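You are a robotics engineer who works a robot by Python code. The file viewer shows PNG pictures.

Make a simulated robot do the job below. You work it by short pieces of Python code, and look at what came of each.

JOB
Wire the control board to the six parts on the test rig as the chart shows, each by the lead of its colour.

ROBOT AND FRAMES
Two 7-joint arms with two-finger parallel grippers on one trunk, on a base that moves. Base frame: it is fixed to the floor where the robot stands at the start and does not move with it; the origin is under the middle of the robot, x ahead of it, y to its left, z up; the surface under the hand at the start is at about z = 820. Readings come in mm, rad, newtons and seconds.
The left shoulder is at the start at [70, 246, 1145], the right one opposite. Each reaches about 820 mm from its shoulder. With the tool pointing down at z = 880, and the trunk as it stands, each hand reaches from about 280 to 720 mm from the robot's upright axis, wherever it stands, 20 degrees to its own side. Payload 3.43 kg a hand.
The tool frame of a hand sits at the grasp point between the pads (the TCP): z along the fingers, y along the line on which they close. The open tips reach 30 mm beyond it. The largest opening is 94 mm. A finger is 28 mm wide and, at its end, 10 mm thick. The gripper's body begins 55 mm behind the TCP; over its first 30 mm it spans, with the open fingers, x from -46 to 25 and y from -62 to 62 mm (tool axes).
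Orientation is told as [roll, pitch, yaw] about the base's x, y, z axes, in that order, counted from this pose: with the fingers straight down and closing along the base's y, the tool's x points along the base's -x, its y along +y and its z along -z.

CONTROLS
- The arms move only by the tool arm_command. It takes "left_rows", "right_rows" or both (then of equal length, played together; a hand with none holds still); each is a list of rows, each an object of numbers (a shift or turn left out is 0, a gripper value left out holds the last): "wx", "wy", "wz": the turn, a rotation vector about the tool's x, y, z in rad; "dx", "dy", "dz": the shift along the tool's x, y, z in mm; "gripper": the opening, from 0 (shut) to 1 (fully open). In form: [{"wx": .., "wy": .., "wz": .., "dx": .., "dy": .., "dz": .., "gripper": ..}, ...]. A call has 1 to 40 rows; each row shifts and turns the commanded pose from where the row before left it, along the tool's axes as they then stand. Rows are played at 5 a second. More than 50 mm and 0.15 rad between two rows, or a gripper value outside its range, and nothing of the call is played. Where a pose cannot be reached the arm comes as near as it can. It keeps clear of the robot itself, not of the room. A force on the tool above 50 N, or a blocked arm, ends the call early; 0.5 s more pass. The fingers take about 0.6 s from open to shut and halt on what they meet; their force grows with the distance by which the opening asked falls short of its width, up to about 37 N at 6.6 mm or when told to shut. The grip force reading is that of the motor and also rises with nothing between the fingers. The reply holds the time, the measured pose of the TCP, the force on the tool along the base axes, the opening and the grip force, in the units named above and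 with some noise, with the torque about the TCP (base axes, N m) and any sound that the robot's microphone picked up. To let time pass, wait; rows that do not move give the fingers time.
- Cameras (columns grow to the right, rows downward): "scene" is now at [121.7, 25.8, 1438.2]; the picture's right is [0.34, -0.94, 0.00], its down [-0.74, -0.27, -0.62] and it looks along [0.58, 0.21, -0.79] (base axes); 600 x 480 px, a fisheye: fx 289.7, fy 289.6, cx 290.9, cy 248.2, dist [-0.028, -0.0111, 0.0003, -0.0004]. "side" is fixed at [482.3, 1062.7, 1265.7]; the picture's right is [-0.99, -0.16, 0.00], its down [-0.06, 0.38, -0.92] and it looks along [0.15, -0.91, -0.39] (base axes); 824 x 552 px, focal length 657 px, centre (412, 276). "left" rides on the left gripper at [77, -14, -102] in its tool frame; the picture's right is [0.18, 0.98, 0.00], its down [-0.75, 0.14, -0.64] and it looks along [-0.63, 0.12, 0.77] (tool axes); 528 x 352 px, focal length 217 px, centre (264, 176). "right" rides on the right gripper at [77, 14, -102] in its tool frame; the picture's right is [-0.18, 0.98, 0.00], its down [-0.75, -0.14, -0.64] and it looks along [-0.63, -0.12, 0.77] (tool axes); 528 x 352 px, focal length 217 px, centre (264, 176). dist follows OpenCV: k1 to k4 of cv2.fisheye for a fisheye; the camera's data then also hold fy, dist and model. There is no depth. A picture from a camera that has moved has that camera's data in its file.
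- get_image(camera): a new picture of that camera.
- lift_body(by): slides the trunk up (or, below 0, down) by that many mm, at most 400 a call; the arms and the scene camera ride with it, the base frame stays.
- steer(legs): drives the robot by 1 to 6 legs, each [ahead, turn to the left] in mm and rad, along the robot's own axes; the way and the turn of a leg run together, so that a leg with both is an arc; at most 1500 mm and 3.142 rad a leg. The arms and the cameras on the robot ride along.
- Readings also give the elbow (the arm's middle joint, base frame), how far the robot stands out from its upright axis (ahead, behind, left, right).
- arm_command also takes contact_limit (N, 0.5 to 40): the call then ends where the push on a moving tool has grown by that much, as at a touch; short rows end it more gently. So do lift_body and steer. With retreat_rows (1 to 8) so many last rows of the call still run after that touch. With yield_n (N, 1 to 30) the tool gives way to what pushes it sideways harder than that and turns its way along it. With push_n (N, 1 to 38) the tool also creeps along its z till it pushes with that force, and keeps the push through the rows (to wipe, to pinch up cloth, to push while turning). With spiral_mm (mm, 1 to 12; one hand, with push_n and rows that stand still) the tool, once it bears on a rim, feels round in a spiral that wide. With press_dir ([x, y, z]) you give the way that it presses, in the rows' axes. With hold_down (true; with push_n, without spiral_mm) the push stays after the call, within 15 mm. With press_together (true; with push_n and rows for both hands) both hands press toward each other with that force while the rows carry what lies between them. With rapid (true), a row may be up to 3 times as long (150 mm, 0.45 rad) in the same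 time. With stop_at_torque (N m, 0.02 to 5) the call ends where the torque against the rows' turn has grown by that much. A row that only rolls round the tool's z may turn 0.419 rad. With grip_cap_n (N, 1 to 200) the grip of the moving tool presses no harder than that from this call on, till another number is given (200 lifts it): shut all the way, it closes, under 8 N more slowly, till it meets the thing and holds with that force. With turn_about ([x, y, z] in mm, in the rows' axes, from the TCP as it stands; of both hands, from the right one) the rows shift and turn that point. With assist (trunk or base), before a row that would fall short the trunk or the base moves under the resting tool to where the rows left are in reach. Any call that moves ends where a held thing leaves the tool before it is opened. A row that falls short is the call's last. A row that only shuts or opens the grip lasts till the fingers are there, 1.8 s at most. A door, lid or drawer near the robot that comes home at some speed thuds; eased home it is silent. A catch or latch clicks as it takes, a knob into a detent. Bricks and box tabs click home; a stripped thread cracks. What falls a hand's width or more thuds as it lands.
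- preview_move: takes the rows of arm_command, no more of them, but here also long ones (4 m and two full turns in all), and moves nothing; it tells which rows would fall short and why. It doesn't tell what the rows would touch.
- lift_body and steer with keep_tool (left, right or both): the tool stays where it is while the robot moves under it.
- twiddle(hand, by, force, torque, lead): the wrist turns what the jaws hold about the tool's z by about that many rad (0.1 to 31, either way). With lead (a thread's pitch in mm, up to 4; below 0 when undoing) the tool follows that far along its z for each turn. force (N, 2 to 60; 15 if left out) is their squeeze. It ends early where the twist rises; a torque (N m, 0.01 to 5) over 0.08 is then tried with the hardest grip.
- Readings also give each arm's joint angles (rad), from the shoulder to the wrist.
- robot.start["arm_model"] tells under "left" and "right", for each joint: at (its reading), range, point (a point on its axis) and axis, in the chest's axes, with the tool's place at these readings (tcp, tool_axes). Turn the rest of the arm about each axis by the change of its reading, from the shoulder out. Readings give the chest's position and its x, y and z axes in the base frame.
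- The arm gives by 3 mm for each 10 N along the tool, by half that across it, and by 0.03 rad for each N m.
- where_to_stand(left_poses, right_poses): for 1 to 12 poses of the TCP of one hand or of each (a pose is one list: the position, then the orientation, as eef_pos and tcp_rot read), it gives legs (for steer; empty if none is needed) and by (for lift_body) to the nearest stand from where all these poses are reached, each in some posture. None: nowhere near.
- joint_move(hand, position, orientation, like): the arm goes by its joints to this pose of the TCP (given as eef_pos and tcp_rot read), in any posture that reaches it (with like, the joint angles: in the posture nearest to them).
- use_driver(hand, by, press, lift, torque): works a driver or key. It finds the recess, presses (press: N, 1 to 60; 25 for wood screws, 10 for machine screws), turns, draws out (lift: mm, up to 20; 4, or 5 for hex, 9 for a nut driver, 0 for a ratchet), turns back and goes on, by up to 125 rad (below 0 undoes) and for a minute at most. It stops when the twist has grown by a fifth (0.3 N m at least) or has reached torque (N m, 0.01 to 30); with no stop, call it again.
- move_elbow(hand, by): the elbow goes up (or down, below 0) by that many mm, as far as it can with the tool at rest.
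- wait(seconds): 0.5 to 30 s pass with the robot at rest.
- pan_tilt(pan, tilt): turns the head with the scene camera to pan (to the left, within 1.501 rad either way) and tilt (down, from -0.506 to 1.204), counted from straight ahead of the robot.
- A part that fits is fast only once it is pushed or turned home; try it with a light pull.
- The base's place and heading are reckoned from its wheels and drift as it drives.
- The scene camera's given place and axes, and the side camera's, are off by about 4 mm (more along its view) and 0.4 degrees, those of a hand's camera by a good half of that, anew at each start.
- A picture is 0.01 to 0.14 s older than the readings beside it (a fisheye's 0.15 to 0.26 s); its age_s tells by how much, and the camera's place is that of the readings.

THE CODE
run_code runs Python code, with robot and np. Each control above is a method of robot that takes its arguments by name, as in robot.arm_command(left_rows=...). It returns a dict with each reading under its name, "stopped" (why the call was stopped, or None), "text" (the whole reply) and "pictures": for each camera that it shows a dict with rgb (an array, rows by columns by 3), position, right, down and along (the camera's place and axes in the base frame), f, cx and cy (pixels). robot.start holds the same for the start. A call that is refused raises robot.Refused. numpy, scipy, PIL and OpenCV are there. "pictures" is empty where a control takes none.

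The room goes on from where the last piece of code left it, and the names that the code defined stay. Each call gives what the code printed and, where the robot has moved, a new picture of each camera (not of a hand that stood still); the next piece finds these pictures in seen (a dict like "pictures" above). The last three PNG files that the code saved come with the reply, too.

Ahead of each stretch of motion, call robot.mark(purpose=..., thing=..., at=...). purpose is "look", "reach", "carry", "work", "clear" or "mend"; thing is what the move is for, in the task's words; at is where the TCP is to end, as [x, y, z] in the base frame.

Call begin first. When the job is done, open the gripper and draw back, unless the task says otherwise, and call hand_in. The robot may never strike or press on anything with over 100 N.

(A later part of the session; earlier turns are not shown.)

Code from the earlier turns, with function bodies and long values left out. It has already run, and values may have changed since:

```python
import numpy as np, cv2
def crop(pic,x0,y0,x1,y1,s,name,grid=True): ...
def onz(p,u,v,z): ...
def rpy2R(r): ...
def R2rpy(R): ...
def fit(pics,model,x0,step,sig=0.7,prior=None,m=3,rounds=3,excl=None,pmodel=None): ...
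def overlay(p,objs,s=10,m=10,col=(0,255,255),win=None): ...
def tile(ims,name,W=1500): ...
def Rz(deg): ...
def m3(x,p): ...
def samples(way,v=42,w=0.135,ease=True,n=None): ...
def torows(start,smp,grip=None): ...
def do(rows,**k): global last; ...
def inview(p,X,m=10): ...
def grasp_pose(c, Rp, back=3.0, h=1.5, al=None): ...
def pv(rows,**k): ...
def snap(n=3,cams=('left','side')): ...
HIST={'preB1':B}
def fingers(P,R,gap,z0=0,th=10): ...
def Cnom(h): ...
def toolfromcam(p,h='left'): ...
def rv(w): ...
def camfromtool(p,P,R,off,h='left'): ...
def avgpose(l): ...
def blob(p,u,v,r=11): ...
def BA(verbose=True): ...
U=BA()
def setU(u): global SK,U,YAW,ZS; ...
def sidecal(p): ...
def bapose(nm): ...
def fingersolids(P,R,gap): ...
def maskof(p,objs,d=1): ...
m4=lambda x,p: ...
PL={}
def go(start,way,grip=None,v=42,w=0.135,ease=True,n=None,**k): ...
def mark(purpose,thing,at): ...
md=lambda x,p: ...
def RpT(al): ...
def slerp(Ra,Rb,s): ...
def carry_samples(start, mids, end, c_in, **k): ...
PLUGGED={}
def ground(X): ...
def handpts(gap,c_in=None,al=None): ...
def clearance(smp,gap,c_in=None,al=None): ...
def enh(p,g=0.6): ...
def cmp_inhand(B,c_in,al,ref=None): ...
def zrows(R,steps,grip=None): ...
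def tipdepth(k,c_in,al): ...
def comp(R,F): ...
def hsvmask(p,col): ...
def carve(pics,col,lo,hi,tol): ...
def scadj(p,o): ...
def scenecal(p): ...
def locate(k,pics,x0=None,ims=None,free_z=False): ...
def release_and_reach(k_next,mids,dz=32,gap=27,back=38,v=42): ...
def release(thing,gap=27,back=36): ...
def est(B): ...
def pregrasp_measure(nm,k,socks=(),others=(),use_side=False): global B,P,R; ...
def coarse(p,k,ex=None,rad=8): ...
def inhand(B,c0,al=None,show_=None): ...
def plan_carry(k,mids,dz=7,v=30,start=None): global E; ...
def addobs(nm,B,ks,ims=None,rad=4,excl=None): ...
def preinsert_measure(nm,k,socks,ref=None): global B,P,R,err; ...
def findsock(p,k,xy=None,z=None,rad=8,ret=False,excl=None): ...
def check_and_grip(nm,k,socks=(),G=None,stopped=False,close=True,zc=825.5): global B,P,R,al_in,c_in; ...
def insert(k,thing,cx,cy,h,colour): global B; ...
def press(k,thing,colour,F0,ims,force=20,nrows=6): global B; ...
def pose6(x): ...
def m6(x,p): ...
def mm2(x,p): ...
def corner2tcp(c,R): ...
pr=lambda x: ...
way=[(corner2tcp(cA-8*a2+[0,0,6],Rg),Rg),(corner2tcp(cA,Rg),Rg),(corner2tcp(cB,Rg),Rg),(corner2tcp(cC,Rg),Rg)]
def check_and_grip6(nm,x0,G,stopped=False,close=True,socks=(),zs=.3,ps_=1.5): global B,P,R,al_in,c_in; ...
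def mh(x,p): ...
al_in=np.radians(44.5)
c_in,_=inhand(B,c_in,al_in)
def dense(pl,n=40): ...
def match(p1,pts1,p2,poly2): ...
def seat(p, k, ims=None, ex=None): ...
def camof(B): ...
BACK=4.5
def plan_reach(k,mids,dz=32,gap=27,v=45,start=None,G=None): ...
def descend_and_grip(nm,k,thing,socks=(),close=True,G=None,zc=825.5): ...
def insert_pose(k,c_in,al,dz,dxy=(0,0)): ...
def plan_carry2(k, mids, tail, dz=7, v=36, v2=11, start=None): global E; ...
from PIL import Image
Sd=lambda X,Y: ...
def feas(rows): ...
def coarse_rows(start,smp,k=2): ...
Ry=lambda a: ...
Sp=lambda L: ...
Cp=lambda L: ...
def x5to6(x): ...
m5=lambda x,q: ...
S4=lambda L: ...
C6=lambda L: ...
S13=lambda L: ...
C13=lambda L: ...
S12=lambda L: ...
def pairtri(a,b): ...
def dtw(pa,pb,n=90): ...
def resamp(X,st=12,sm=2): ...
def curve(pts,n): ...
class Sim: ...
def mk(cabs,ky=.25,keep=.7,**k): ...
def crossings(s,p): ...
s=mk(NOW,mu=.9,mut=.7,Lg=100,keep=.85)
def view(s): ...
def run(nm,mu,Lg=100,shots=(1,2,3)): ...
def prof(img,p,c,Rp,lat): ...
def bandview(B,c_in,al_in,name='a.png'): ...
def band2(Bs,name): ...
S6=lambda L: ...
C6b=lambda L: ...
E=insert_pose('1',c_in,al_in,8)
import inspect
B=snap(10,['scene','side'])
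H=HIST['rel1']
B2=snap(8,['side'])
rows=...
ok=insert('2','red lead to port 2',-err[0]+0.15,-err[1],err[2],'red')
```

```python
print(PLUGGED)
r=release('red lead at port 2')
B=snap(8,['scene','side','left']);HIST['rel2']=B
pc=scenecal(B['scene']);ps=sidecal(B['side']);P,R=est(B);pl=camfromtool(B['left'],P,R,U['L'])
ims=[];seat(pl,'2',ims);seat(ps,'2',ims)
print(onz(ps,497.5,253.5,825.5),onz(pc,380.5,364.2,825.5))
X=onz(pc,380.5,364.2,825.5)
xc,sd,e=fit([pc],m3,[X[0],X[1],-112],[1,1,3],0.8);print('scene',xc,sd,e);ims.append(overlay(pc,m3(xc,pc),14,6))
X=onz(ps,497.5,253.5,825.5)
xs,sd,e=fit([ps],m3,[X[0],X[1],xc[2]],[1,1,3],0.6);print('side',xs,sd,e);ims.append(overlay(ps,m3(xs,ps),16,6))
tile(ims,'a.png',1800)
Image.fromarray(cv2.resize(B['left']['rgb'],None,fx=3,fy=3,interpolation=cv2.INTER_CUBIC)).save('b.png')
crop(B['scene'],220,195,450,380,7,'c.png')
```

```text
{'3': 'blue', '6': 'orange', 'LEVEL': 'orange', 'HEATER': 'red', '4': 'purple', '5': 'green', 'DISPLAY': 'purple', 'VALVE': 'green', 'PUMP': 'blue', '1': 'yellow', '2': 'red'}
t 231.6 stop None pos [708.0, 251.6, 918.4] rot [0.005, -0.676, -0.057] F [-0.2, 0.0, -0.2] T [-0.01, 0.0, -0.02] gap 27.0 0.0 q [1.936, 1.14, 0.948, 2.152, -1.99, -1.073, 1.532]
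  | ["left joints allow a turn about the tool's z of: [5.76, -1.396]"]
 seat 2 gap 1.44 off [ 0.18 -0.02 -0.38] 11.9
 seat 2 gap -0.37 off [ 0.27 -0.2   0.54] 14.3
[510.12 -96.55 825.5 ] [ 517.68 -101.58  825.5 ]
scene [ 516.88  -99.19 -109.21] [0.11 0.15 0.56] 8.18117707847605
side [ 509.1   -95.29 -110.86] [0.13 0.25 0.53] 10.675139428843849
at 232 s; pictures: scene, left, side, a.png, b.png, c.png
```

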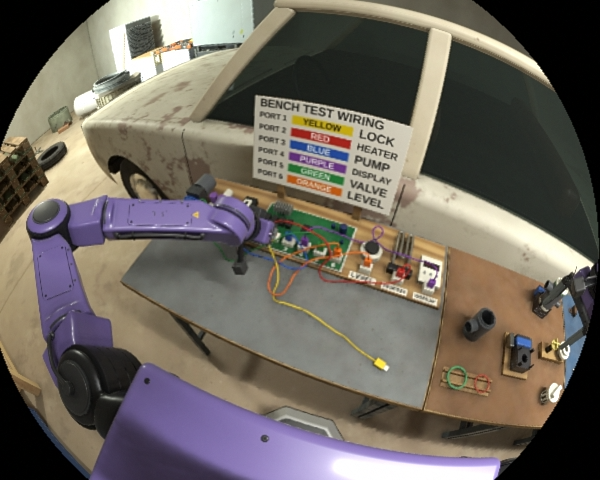

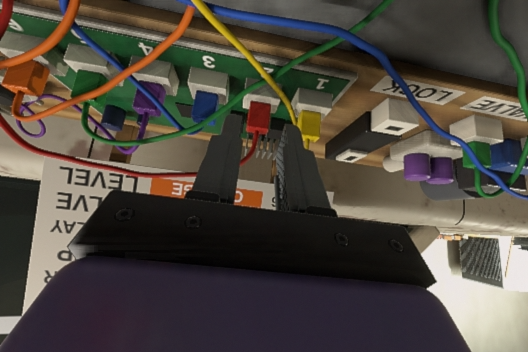

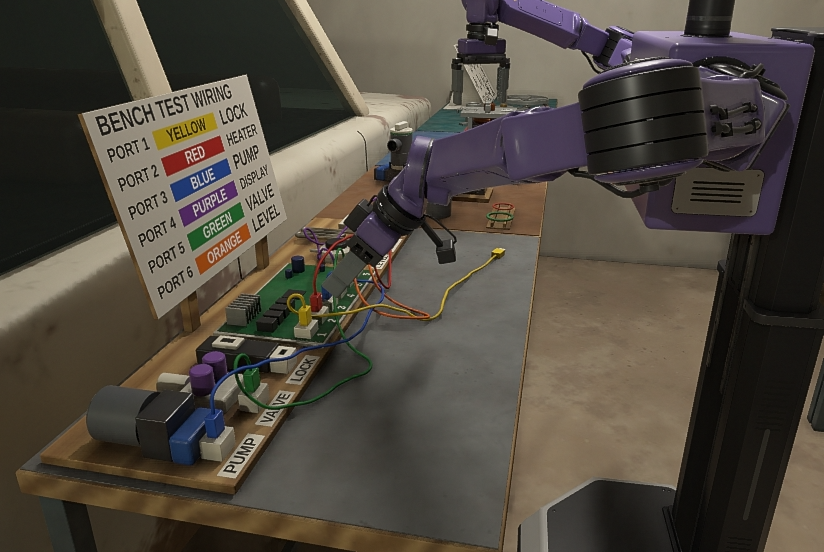

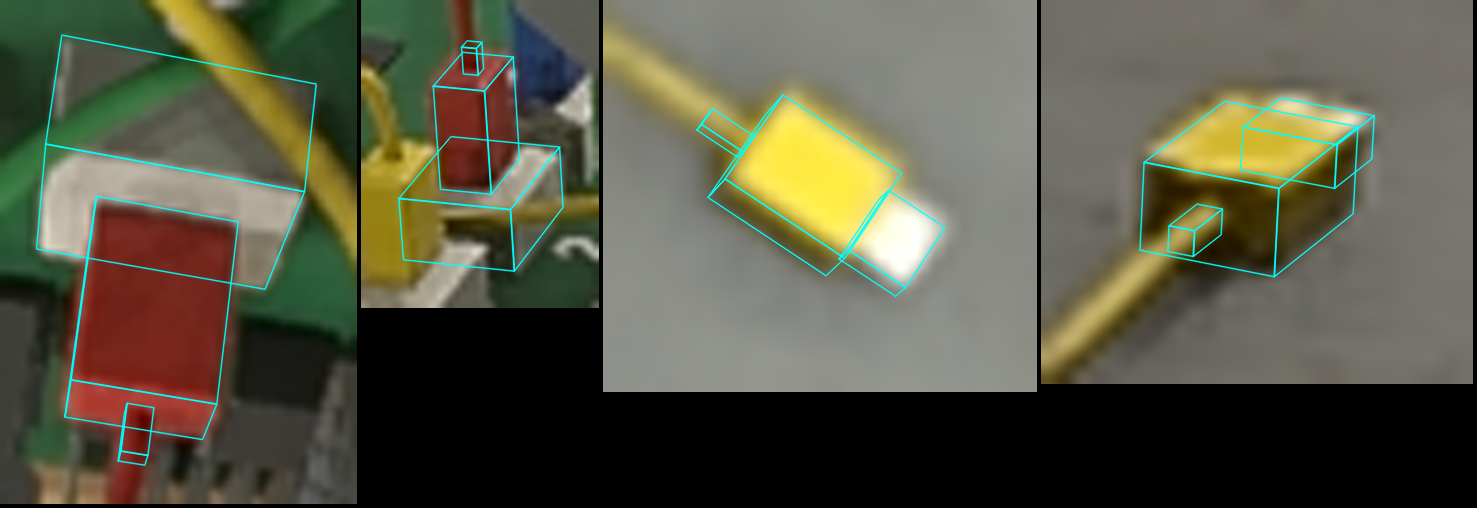

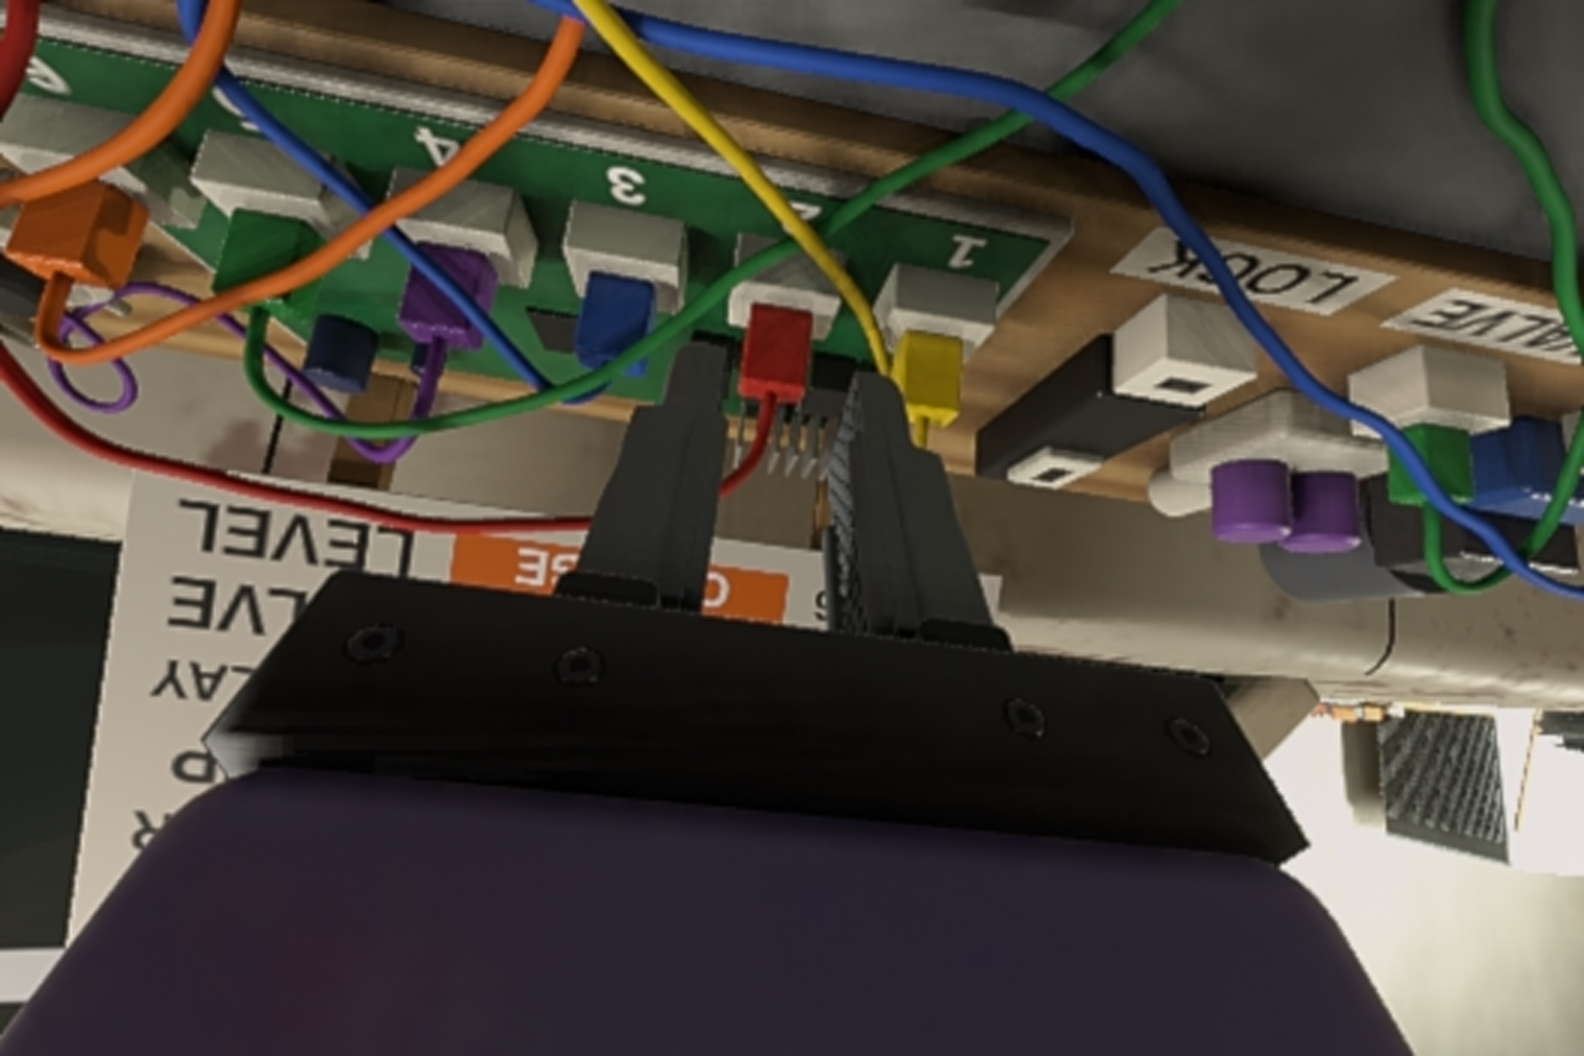

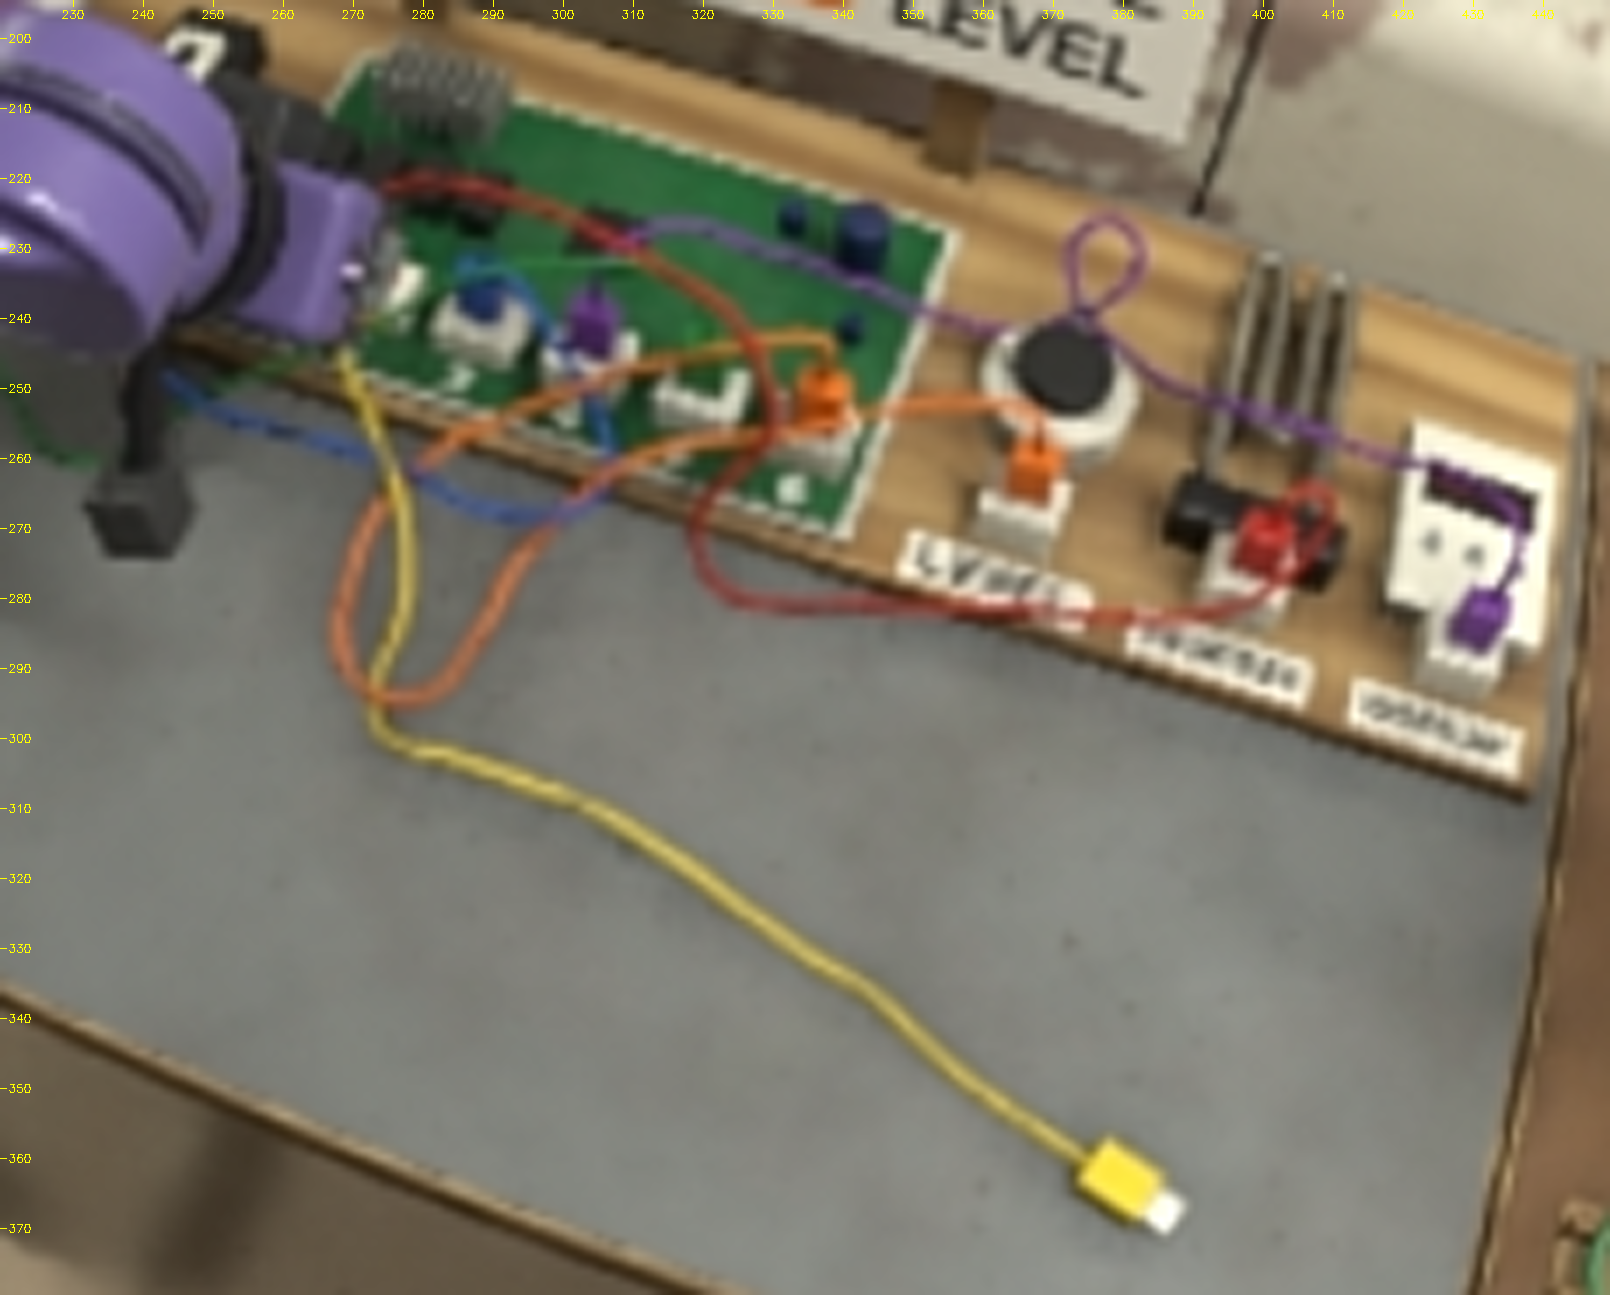

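```python
PL['Y2']=(509.6,-95.3,-110.0)
G=grasp_pose([*PL['Y2'][:2],825.5],Rz(PL['Y2'][2]),back=BACK,h=1.3);print(G[0],R2rpy(G[1]))
rows,pre=plan_reach('Y2',[((662,232,936),.14),((590,115,945),.5),((530,-30,920),.88)],dz=32)
print(len(rows),pv(rows))
rows2=rows+torows(pre,samples([pre,G],v=12))
print(pv(rows2))
c0=np.array([-8.1,0,30.7]);E0=insert_pose('LOCK',c0,al_in,7)
smp=carry_samples(G,[(G[0]+G[1]@c0+[0,0,16],.03),((495,20,885),.25),((500,190,905),.5),((570,325,918),.75),((690,380,925),.96)],(E0[0]+[6,0,30],E0[1]),c0,v=45)
print(len(rows2)+len(smp));print(pv((rows2+torows(G,smp))[:40]))
```

```text
[515.92 -77.93 851.31] [0.   0.87 1.22]
  fing [56, 71, 76, 78, 80, 83, 85, 84, 82, 79, 75, 70, 64, 54, 37, 29]
  body [125, 134, 142, 146, 150, 154, 157, 153, 146, 138, 128, 117, 106, 90, 69, 59]
  cam [105, 123, 142, 158, 174, 189, 202, 210, 215, 217, 216, 213, 207, 195, 175, 165]
16 every row is in reach
every row is in reach
39
left hand would fall short: row 29, 30, 31 (row 29: joint 4 at its end (1 is at the shoulder); short by 22.0 mm and 0.07 rad; another posture of the arm reaches the last pose; with assist the robot looks for a place from which the rows are in reach)
at 232 s; pictures: scene, side
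```

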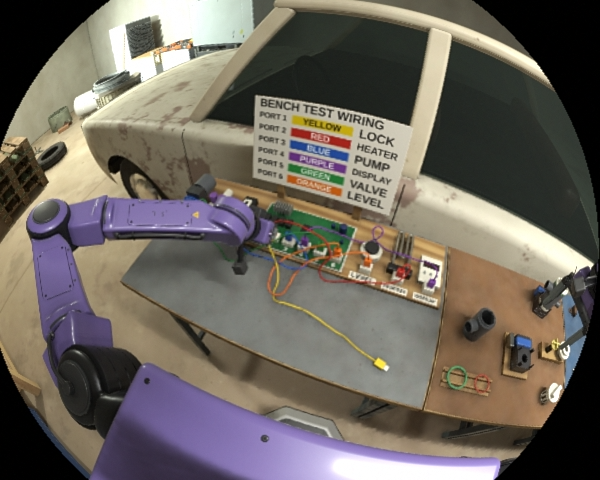

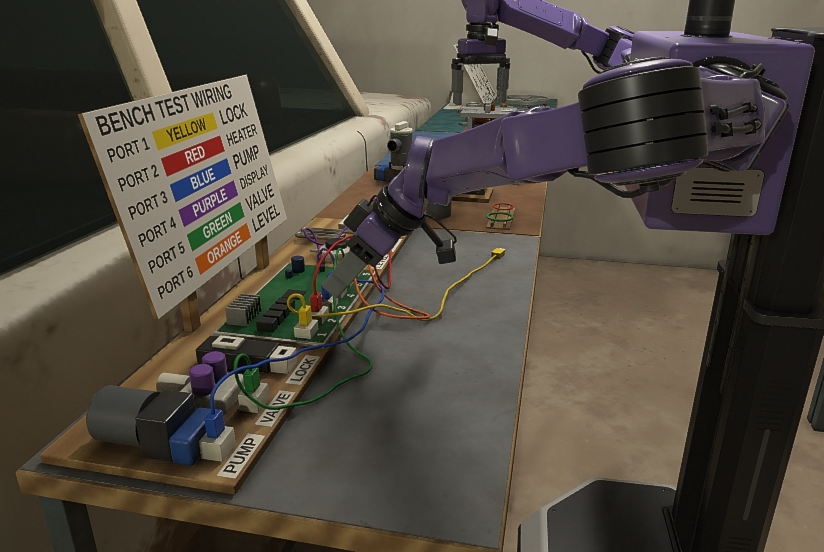

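```python
mark('reach','free plug of the yellow lead',pre[0]);r=do(rows)
p=pregrasp_measure('pY2','Y2',(),use_side=False)
print(P,R2rpy(R))
```

```text
t 235.4 stop None pos [517.1, -80.4, 885.4] rot [0.003, 0.876, 1.225] F [0.3, 0.4, 0.0] T [-0.03, 0.03, 0.0] gap 27.0 0.2 q [1.576, 0.51, 1.18, 1.974, -0.843, -0.578, 2.335]
  | ["left joints allow a turn about the tool's z of: [5.76, -2.269]"]
Y2 [ 509.99  -98.73 -109.84] was [ 509.6  -95.3 -110. ] 8.8
[516.97 -80.53 885.45] [0.   0.88 1.23]
at 235 s; pictures: scene, left, side, a.png
```

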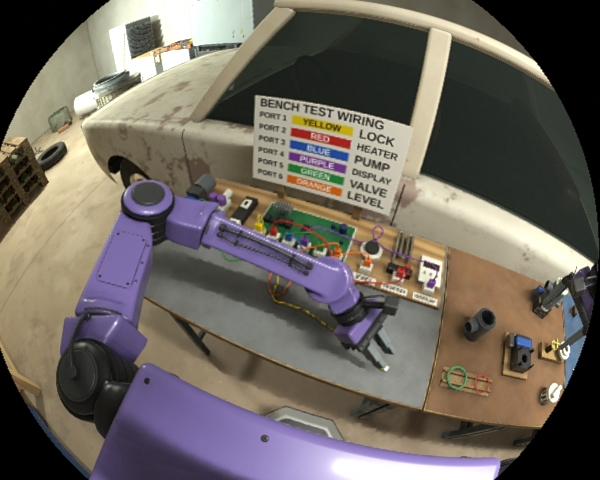

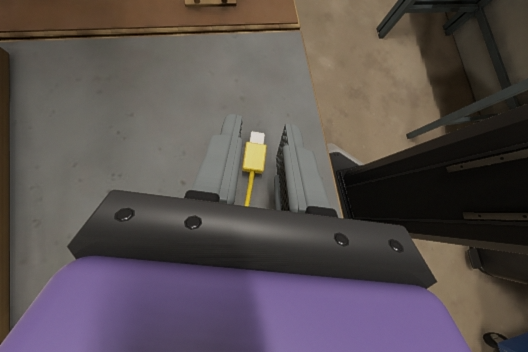

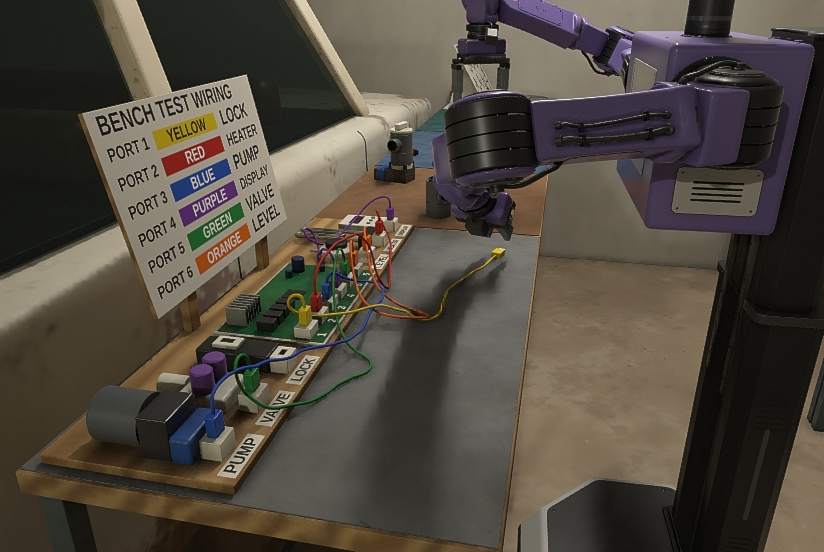

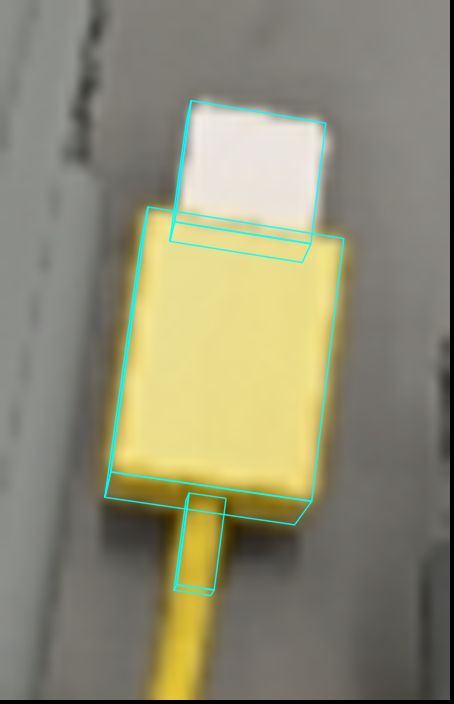

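```python
G=grasp_pose([*PL['Y2'][:2],825.5],Rz(PL['Y2'][2]),back=BACK,h=1.3)
ok,t=feas(torows((P,R),samples([(P,R),G],v=12)));print(t)
if ok:
    descend_and_grip('Y2','Y2','free plug of the yellow lead')
    print(c_in,np.degrees(al_in))
    B2=snap(8,['side']);crop(B2['side'],200,230,520,440,6,'b.png')
```

```text
every row is in reach
t 237.4 stop None pos [516.2, -81.2, 851.3] rot [0.0, 0.877, 1.223] F [0.1, -0.5, 0.1] T [0.0, 0.0, -0.01] gap 27.0 0.0 q [1.489, 0.487, 1.161, 1.92, -0.894, -0.546, 2.281]
  | ["left joints allow a turn about the tool's z of: [5.585, -2.269]"]
 aim [516.26 -81.34 851.31] [-0.    0.87  1.22]
 P [516.31 -81.25 851.2 ] plug [ 510.14  -98.6  -110.11] z by size 824.3 in tool [-8.   -0.1  30.59] corner z 821.26 back 4.29
t 238.3 stop None pos [516.3, -81.2, 851.2] rot [0.0, 0.877, 1.223] F [-1.0, 0.7, 0.1] T [0.0, 0.03, -0.04] gap 16.7 36.7 q [1.489, 0.487, 1.162, 1.92, -0.894, -0.548, 2.281]
  | ["left joints allow a turn about the tool's z of: [5.585, -2.269]"]
 inhand d [0.05] 8.8 c [-7.97  0.   30.62]
[-7.97  0.   30.62] 39.733669114186284
at 238 s; pictures: scene, left, side, a.png, b.png
```

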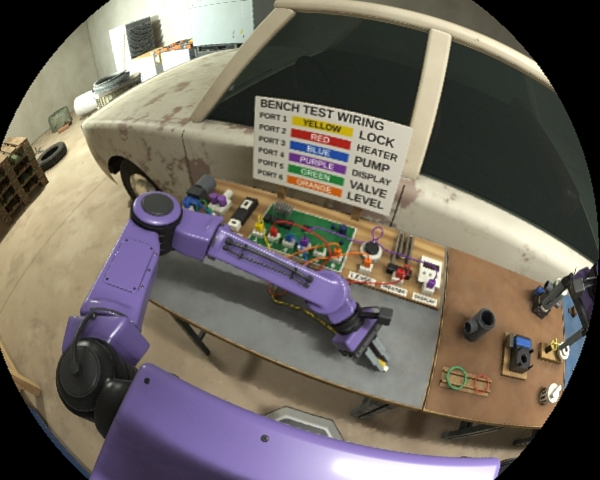

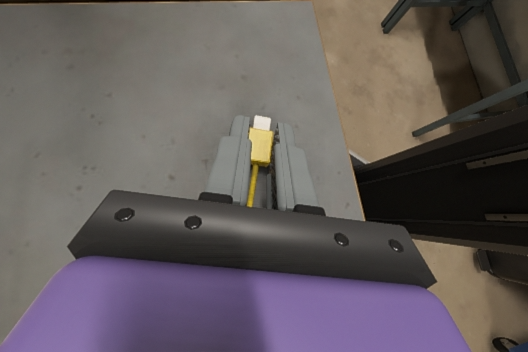

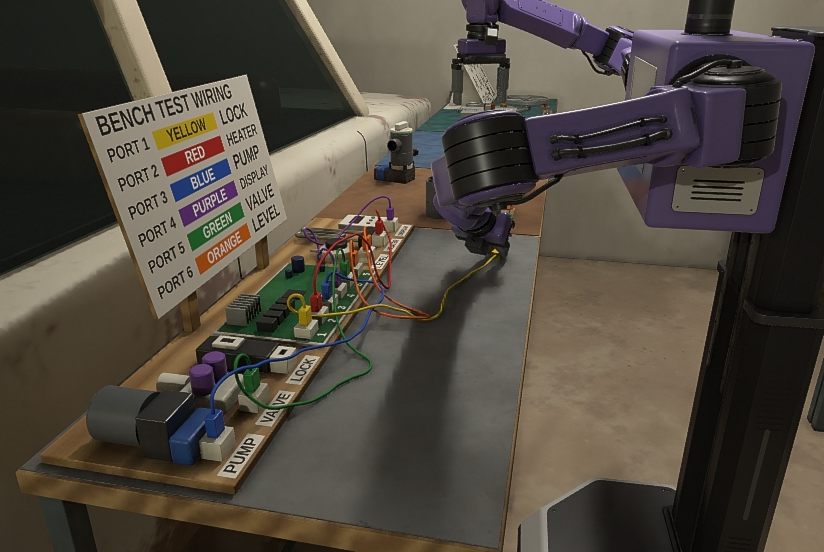

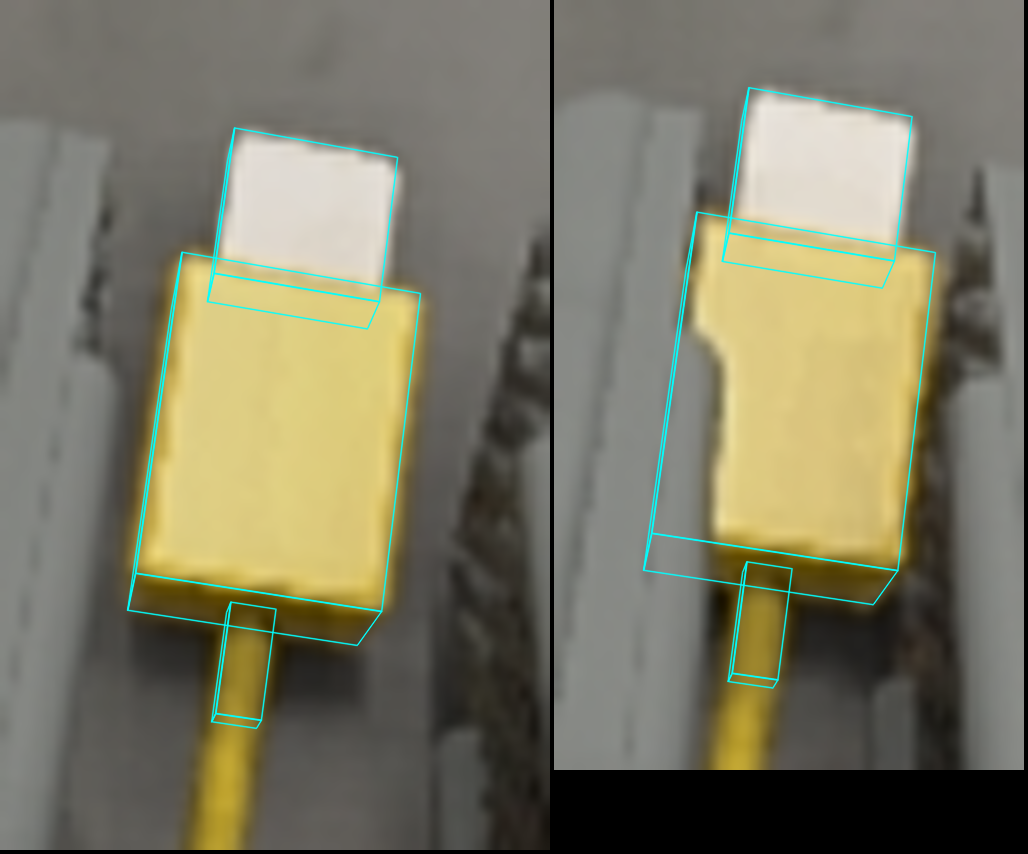

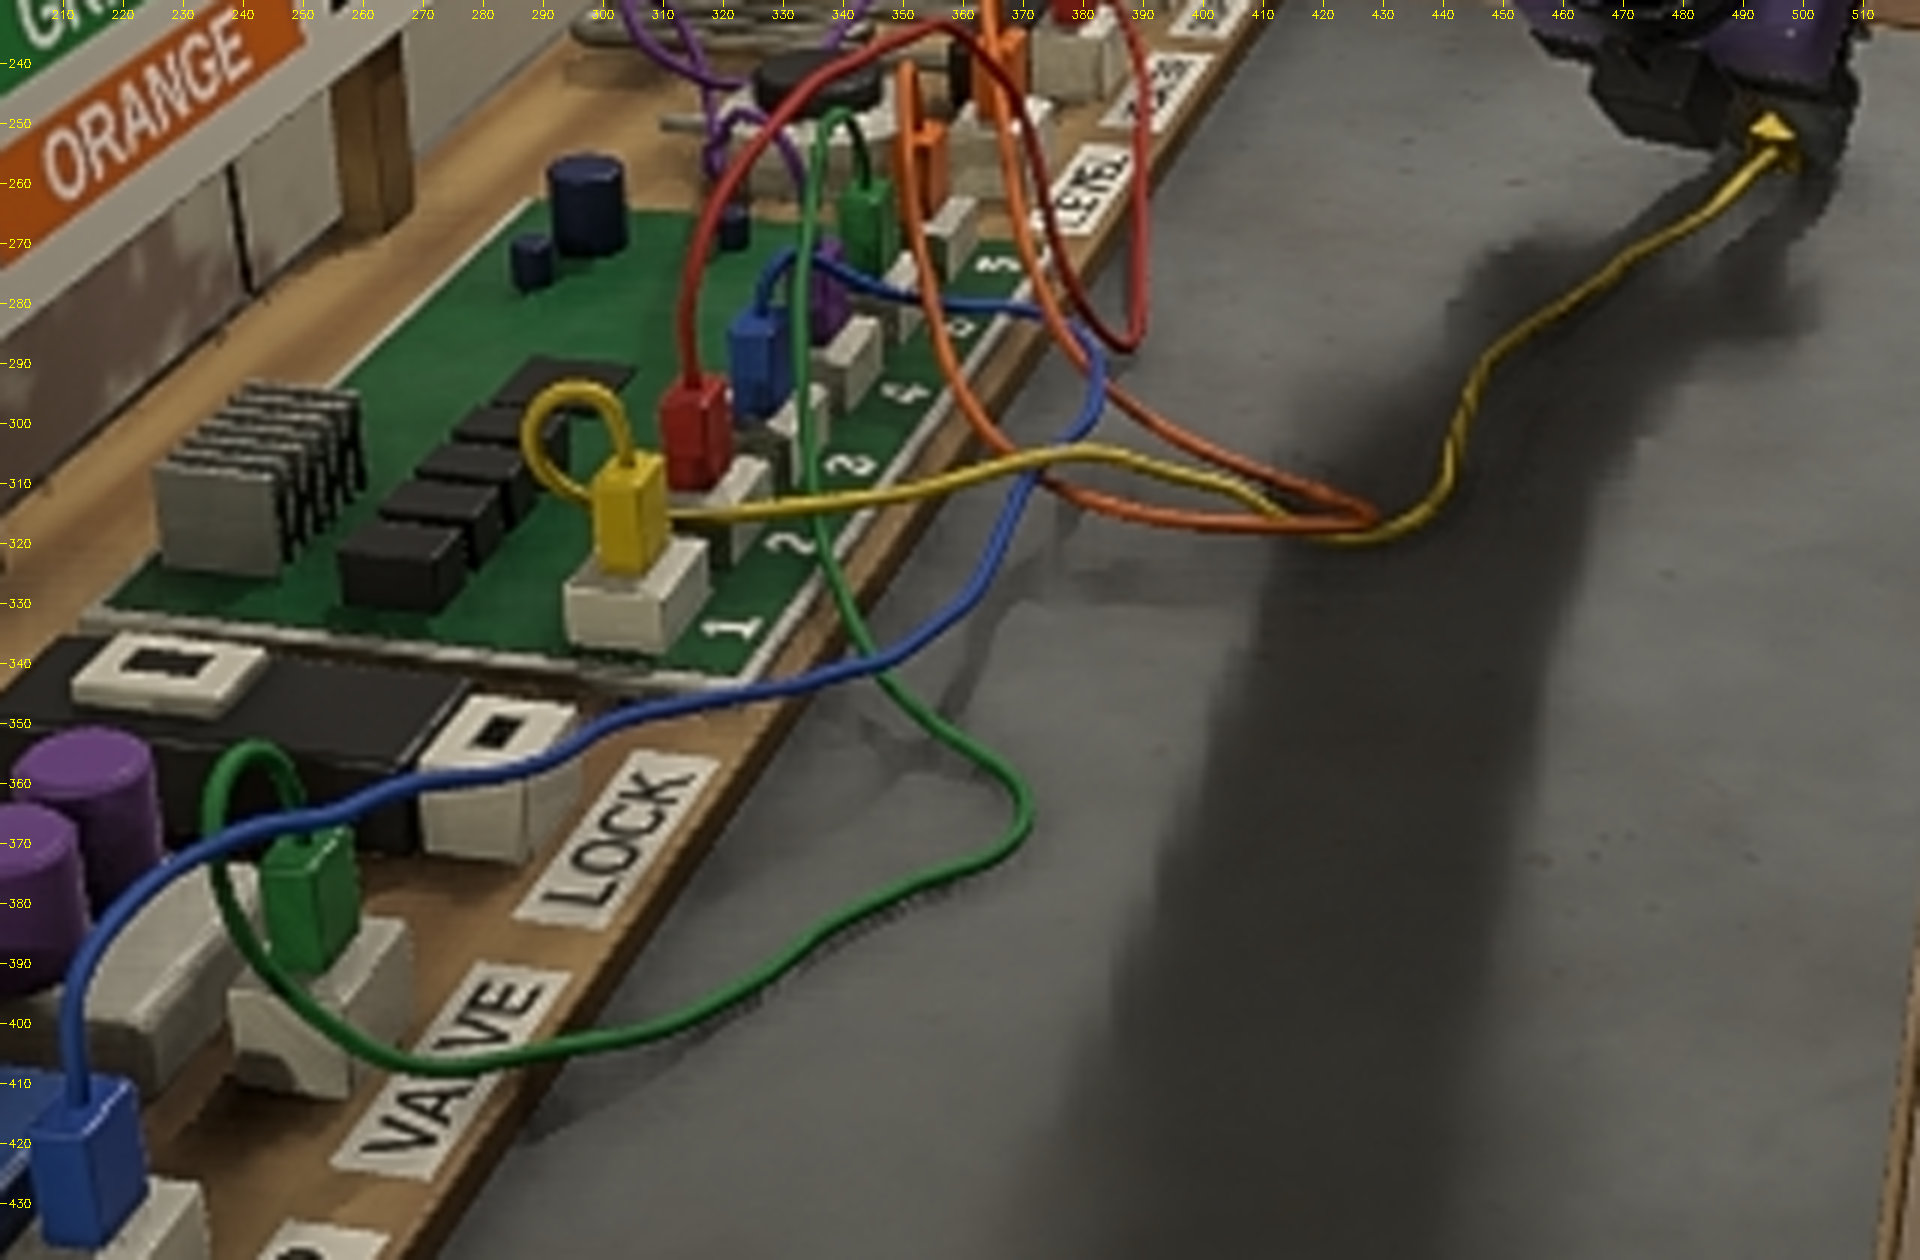

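```python
H=HIST['rel2'];pc=scenecal(H['scene']);ps=sidecal(B2['side'])
def cs(l):return [(220+x/7-.0,195+y/7-.0) for x,y in l]
def ss(l):return [(200+x/6,230+y/6) for x,y in l]
ysc=cs([(345,355),(375,420),(398,490),(405,560),(400,620),(378,680),(376,725),(410,750),(500,775),(600,810),(700,875),(800,950),(880,1000),(960,1075),(1080,1155)])
ysd=ss([(670,515),(800,508),(930,488),(1030,460),(1100,452),(1200,478),(1280,510),(1330,540),(1400,528),(1445,490),(1465,410),(1490,360),(1560,310),(1640,250),(1710,210),(1770,160)])
o=match(pc,ysc,ps,ysd);print(np.round(o,1) if not isinstance(o,tuple) else o)
```

```text
(269.2857142857143, 245.71428571428572) [724.06 242.05 846.59] tool [-243.09  -85.2  -285.22] res 0.0
(273.57142857142856, 255.0) [702.51 221.24 842.94] tool [-228.7   -72.03 -262.2 ] res 0.0
(276.85714285714283, 265.0) [676.16 201.47 843.6 ] tool [-210.57  -53.99 -241.42] res 0.0
(277.85714285714283, 275.0) [653.6  190.01 836.95] tool [-203.88  -36.69 -222.98] res 0.0
(277.14285714285717, 283.57142857142856) [634.6  184.69 828.77] tool [-202.84  -20.62 -208.93] res 0.0
(274.0, 292.1428571428571) [614.25 185.21 819.72] tool [-205.67   -1.32 -198.19] res 0.0
(273.7142857142857, 298.57142857142856) [598.28 179.54 818.11] tool [-200.03   11.76 -188.88] res 0.0
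(278.57142857142856, 302.1428571428571) [595.98 166.35 812.51] tool [-195.91    9.43 -175.16] res 0.0
(291.42857142857144, 305.7142857142857) [605.4  137.09 796.13] tool [-192.97   -9.38 -146.  ] res 0.0
(305.7142857142857, 310.7142857142857) [613.08 102.15 777.56] tool [-187.93  -28.51 -110.88] res 0.0
(320.0, 320.0) [608.34  61.74 760.06] tool [-176.07  -37.81  -69.24] res 0.0
(334.2857142857143, 330.7142857142857) [570.19  18.85 810.63] tool [-103.1   -16.55  -60.55] res 0.0
(345.7142857142857, 337.8571428571429) [563.21 -11.66 805.89] tool [-86.89 -20.38 -33.63] res 0.0
(357.1428571428571, 348.57142857142856) [543.53 -43.82 810.96] tool [-59.37 -12.83  -8.47] res 0.0
(374.2857142857143, 360.0) [530.83 -90.76 802.59] tool [-34.83 -16.88  34.15] res 0.0
[[724.1 242.  846.6]
 [702.5 221.2 842.9]
 [676.2 201.5 843.6]
 [653.6 190.  837. ]
 [634.6 184.7 828.8]
 [614.3 185.2 819.7]
 [598.3 179.5 818.1]
 [596.  166.3 812.5]
 [605.4 137.1 796.1]
 [613.1 102.1 777.6]
 [608.3  61.7 760.1]
 [570.2  18.9 810.6]
 [563.2 -11.7 805.9]
 [543.5 -43.8 811. ]
 [530.8 -90.8 802.6]]
at 238 s; pictures: none, as the robot has not moved
```

```python
Ro=lambda pitch,yaw: rpy2R([0,pitch,yaw])
mids=[((503,15,882),Ro(.76,.80)),((515,175,903),Ro(.52,.28)),((580,308,914),Ro(.10,.02)),((690,374,922),Ro(-.50,-.05))]
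tail=[np.array(t,float) for t in [(7,1,32),(5,0.5,18),(2,0,8)]]
rows=plan_carry2('LOCK',mids,tail,dz=7,v=40)
yel=[(756.8,291.1,877),(760,290,890),(772,287,897),(784,283,886),(780,278,868),(762,274,860),(738,263,854),(716,246,852),(692,222,850),(668,204,846),(646,194,838),(626,189,828),(607,188,821.8),(591,183,821.8),(585,168,821.8),(578,100,821.8),(555,20,821.8),(536,-43,821.8),(521,-70,824),(514,-87.5,825.5)]
ora=[(745,72,877),(743,78,891),(735,105,893),(720,155,870),(700,195,846),(678,213,834),(645,212,828),(618,199,826),(604,180,826),(612,161,827),(645,150,833),(680,135,850),(703,110,872),(718,70,893),(733,20,902),(740,-5,893),(741,-9,877)]
import time;t0=time.time()
S=Sim({'yellow':(yel,('fix',(0,0,-1)),('free',(-.34,-.94,0)),.5),'orange':(ora,('fix',(0,0,-1)),('fix',(0,0,-1)),.5)},kink=.5);print(S.L)
S.step(1500);ims=[S.draw(ps,(240,230,520,400),3),S.draw(pc,(200,195,420,380),2.7)]
ims.append(None);ims.pop()
print(time.time()-t0)
way=[(c,(Rr@RpT(al_in))[:,0]) for c,Rr in mids]
S.move(('yellow',1),way[:2],speed=300);ims+=[S.draw(ps,(240,230,520,400),3),S.draw(pc,(200,195,420,380),2.7)];print(time.time()-t0)
tile(ims,'a.png',1500)
```

```text
fing [9, 28, 40, 48, 56, 62, 66, 71, 75, 79, 82, 85, 88, 91, 91, 91, 89, 88, 79, 59, 48, 38, 30, 24, 21]
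  body [40, 61, 76, 86, 96, 105, 113, 122, 131, 140, 150, 159, 168, 176, 174, 170, 165, 157, 148, 141, 138, 128, 117, 109, 106]
  cam [147, 166, 180, 188, 196, 203, 208, 213, 217, 220, 221, 220, 216, 211, 199, 184, 167, 148, 131, 119, 114, 104, 94, 86, 82]
  plug [7, 25, 37, 45, 51, 56, 60, 62, 65, 67, 68, 69, 69, 70, 71, 72, 73, 74, 56, 39, 38, 28, 18, 10, 6]
25 every row is in reach [736.58 373.58 902.69] [761.75 372.22 883.56]
{'yellow': np.float64(574.47317183652), 'orange': np.float64(557.7070465216829)}
Traceback (most recent call last):
  File "code166", line 9, in <module>
    S.step(1500);ims=[S.draw(ps,(240,230,520,400),3),S.draw(pc,(200,195,420,380),2.7)]
    ~~~~~~^^^^^^
AttributeError: 'Sim' object has no attribute 'cr'. Did you mean: 'c0'?
at 238 s; pictures: scene, side
```

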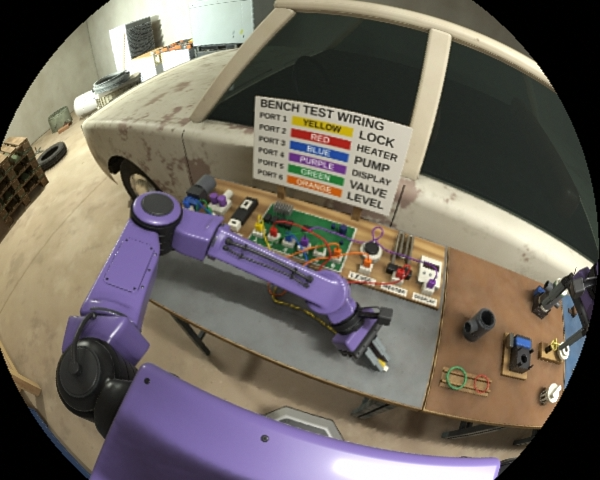

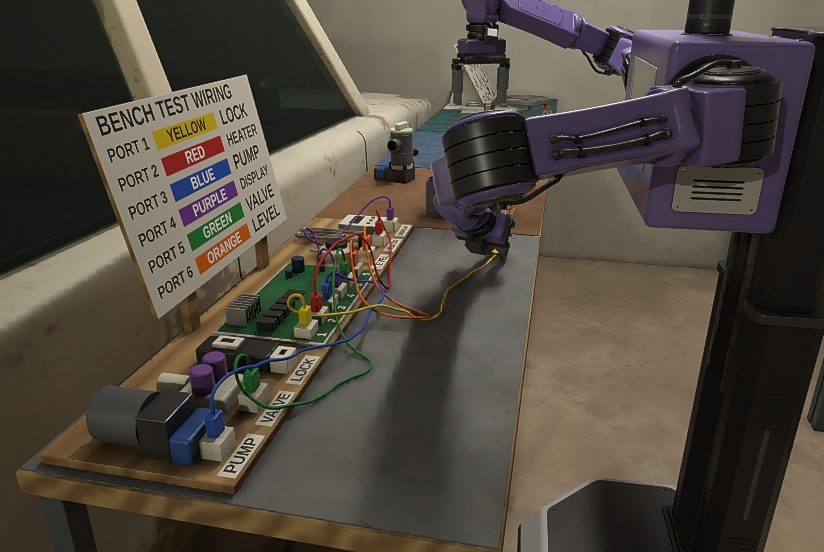

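```python
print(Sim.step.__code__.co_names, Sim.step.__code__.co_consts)
for k,v in list(globals().items()):
    if isinstance(v,Sim) or type(v).__name__=='Sim':
        print(k,{a:(b if np.isscalar(b) else getattr(b,'shape',type(b))) for a,b in vars(v).items()})
    if callable(v) and hasattr(v,'__code__') and 'cr' in v.__code__.co_names: print('uses cr',k)
```

```text
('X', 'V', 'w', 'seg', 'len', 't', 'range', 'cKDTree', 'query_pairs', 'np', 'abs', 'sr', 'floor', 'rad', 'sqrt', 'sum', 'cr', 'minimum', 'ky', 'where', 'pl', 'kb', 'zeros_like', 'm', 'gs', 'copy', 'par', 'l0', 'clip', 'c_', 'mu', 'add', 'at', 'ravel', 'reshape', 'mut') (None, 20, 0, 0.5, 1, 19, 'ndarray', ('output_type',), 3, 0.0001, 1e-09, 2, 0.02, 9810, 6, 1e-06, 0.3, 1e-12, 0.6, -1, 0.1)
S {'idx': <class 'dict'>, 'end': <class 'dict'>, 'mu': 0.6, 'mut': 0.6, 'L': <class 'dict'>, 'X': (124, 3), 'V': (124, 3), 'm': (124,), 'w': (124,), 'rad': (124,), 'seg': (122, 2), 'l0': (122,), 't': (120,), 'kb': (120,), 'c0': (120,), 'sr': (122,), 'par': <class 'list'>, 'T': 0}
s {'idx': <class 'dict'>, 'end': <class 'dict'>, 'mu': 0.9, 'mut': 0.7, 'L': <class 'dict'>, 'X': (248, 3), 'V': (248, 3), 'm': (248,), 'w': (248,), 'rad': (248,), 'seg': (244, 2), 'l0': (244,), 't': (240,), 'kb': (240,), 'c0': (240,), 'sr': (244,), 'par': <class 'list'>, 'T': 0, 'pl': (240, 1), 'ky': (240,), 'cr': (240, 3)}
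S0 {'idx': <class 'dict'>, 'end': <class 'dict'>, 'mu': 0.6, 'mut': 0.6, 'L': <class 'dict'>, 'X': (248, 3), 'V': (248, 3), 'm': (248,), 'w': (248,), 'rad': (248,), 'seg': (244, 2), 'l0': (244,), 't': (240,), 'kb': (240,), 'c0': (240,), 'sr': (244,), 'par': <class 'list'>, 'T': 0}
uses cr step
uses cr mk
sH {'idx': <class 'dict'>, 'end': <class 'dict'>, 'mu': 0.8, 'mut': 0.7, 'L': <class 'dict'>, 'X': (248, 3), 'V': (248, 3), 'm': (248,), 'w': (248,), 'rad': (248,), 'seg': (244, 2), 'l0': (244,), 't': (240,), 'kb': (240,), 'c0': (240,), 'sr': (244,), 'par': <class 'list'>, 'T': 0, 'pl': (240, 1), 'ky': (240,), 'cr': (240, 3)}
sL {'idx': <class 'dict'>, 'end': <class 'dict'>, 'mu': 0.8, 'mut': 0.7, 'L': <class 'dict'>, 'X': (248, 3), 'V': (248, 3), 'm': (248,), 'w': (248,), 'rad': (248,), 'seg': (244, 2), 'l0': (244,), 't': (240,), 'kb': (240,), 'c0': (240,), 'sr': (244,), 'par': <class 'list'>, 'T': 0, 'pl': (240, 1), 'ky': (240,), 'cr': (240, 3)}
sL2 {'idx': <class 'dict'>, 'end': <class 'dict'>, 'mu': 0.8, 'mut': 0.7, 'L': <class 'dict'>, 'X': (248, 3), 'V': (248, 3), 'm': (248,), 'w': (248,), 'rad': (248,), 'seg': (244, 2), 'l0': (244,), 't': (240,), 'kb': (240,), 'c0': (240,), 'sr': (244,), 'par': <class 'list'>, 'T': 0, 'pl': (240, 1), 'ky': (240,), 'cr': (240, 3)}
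at 238 s; pictures: none, as the robot has not moved
```

```python
print(np.unique(s.ky.round(4)),np.unique(s.pl))
def mk2(mu=.8):
    S=Sim({'yellow':(yel,('fix',(0,0,-1)),('free',(-.34,-.94,0)),.5),'orange':(ora,('fix',(0,0,-1)),('fix',(0,0,-1)),.5)},kink=0,mu=mu,mut=.7)
    X=S.X;a=X[S.t]-X[S.t-1];b=X[S.t+1]-X[S.t];a/=np.linalg.norm(a,axis=1)[:,None];b/=np.linalg.norm(b,axis=1)[:,None]
    S.cr=b-a;S.pl=np.ones((len(S.t),1))*(S.kb<S.kb.max()*.5)[:,None];S.cr*=S.pl;S.ky=np.full(len(S.t),np.median(s.ky));return S
t0=time.time();S=mk2();S.step(1200);ims=[S.draw(ps,(240,230,520,400),3),S.draw(pc,(200,195,420,380),2.7)]
way=[(c,(Rr@RpT(al_in))[:,0]) for c,Rr in mids]
S.move(('yellow',1),way[:2],speed=300);ims+=[S.draw(ps,(240,230,520,400),3),S.draw(pc,(200,195,420,380),2.7)];print(time.time()-t0)
tile(ims,'a.png',1500)
```

```text
[0.25 9.  ] [False  True]
3.666111469268799
at 238 s; pictures: a.png
```

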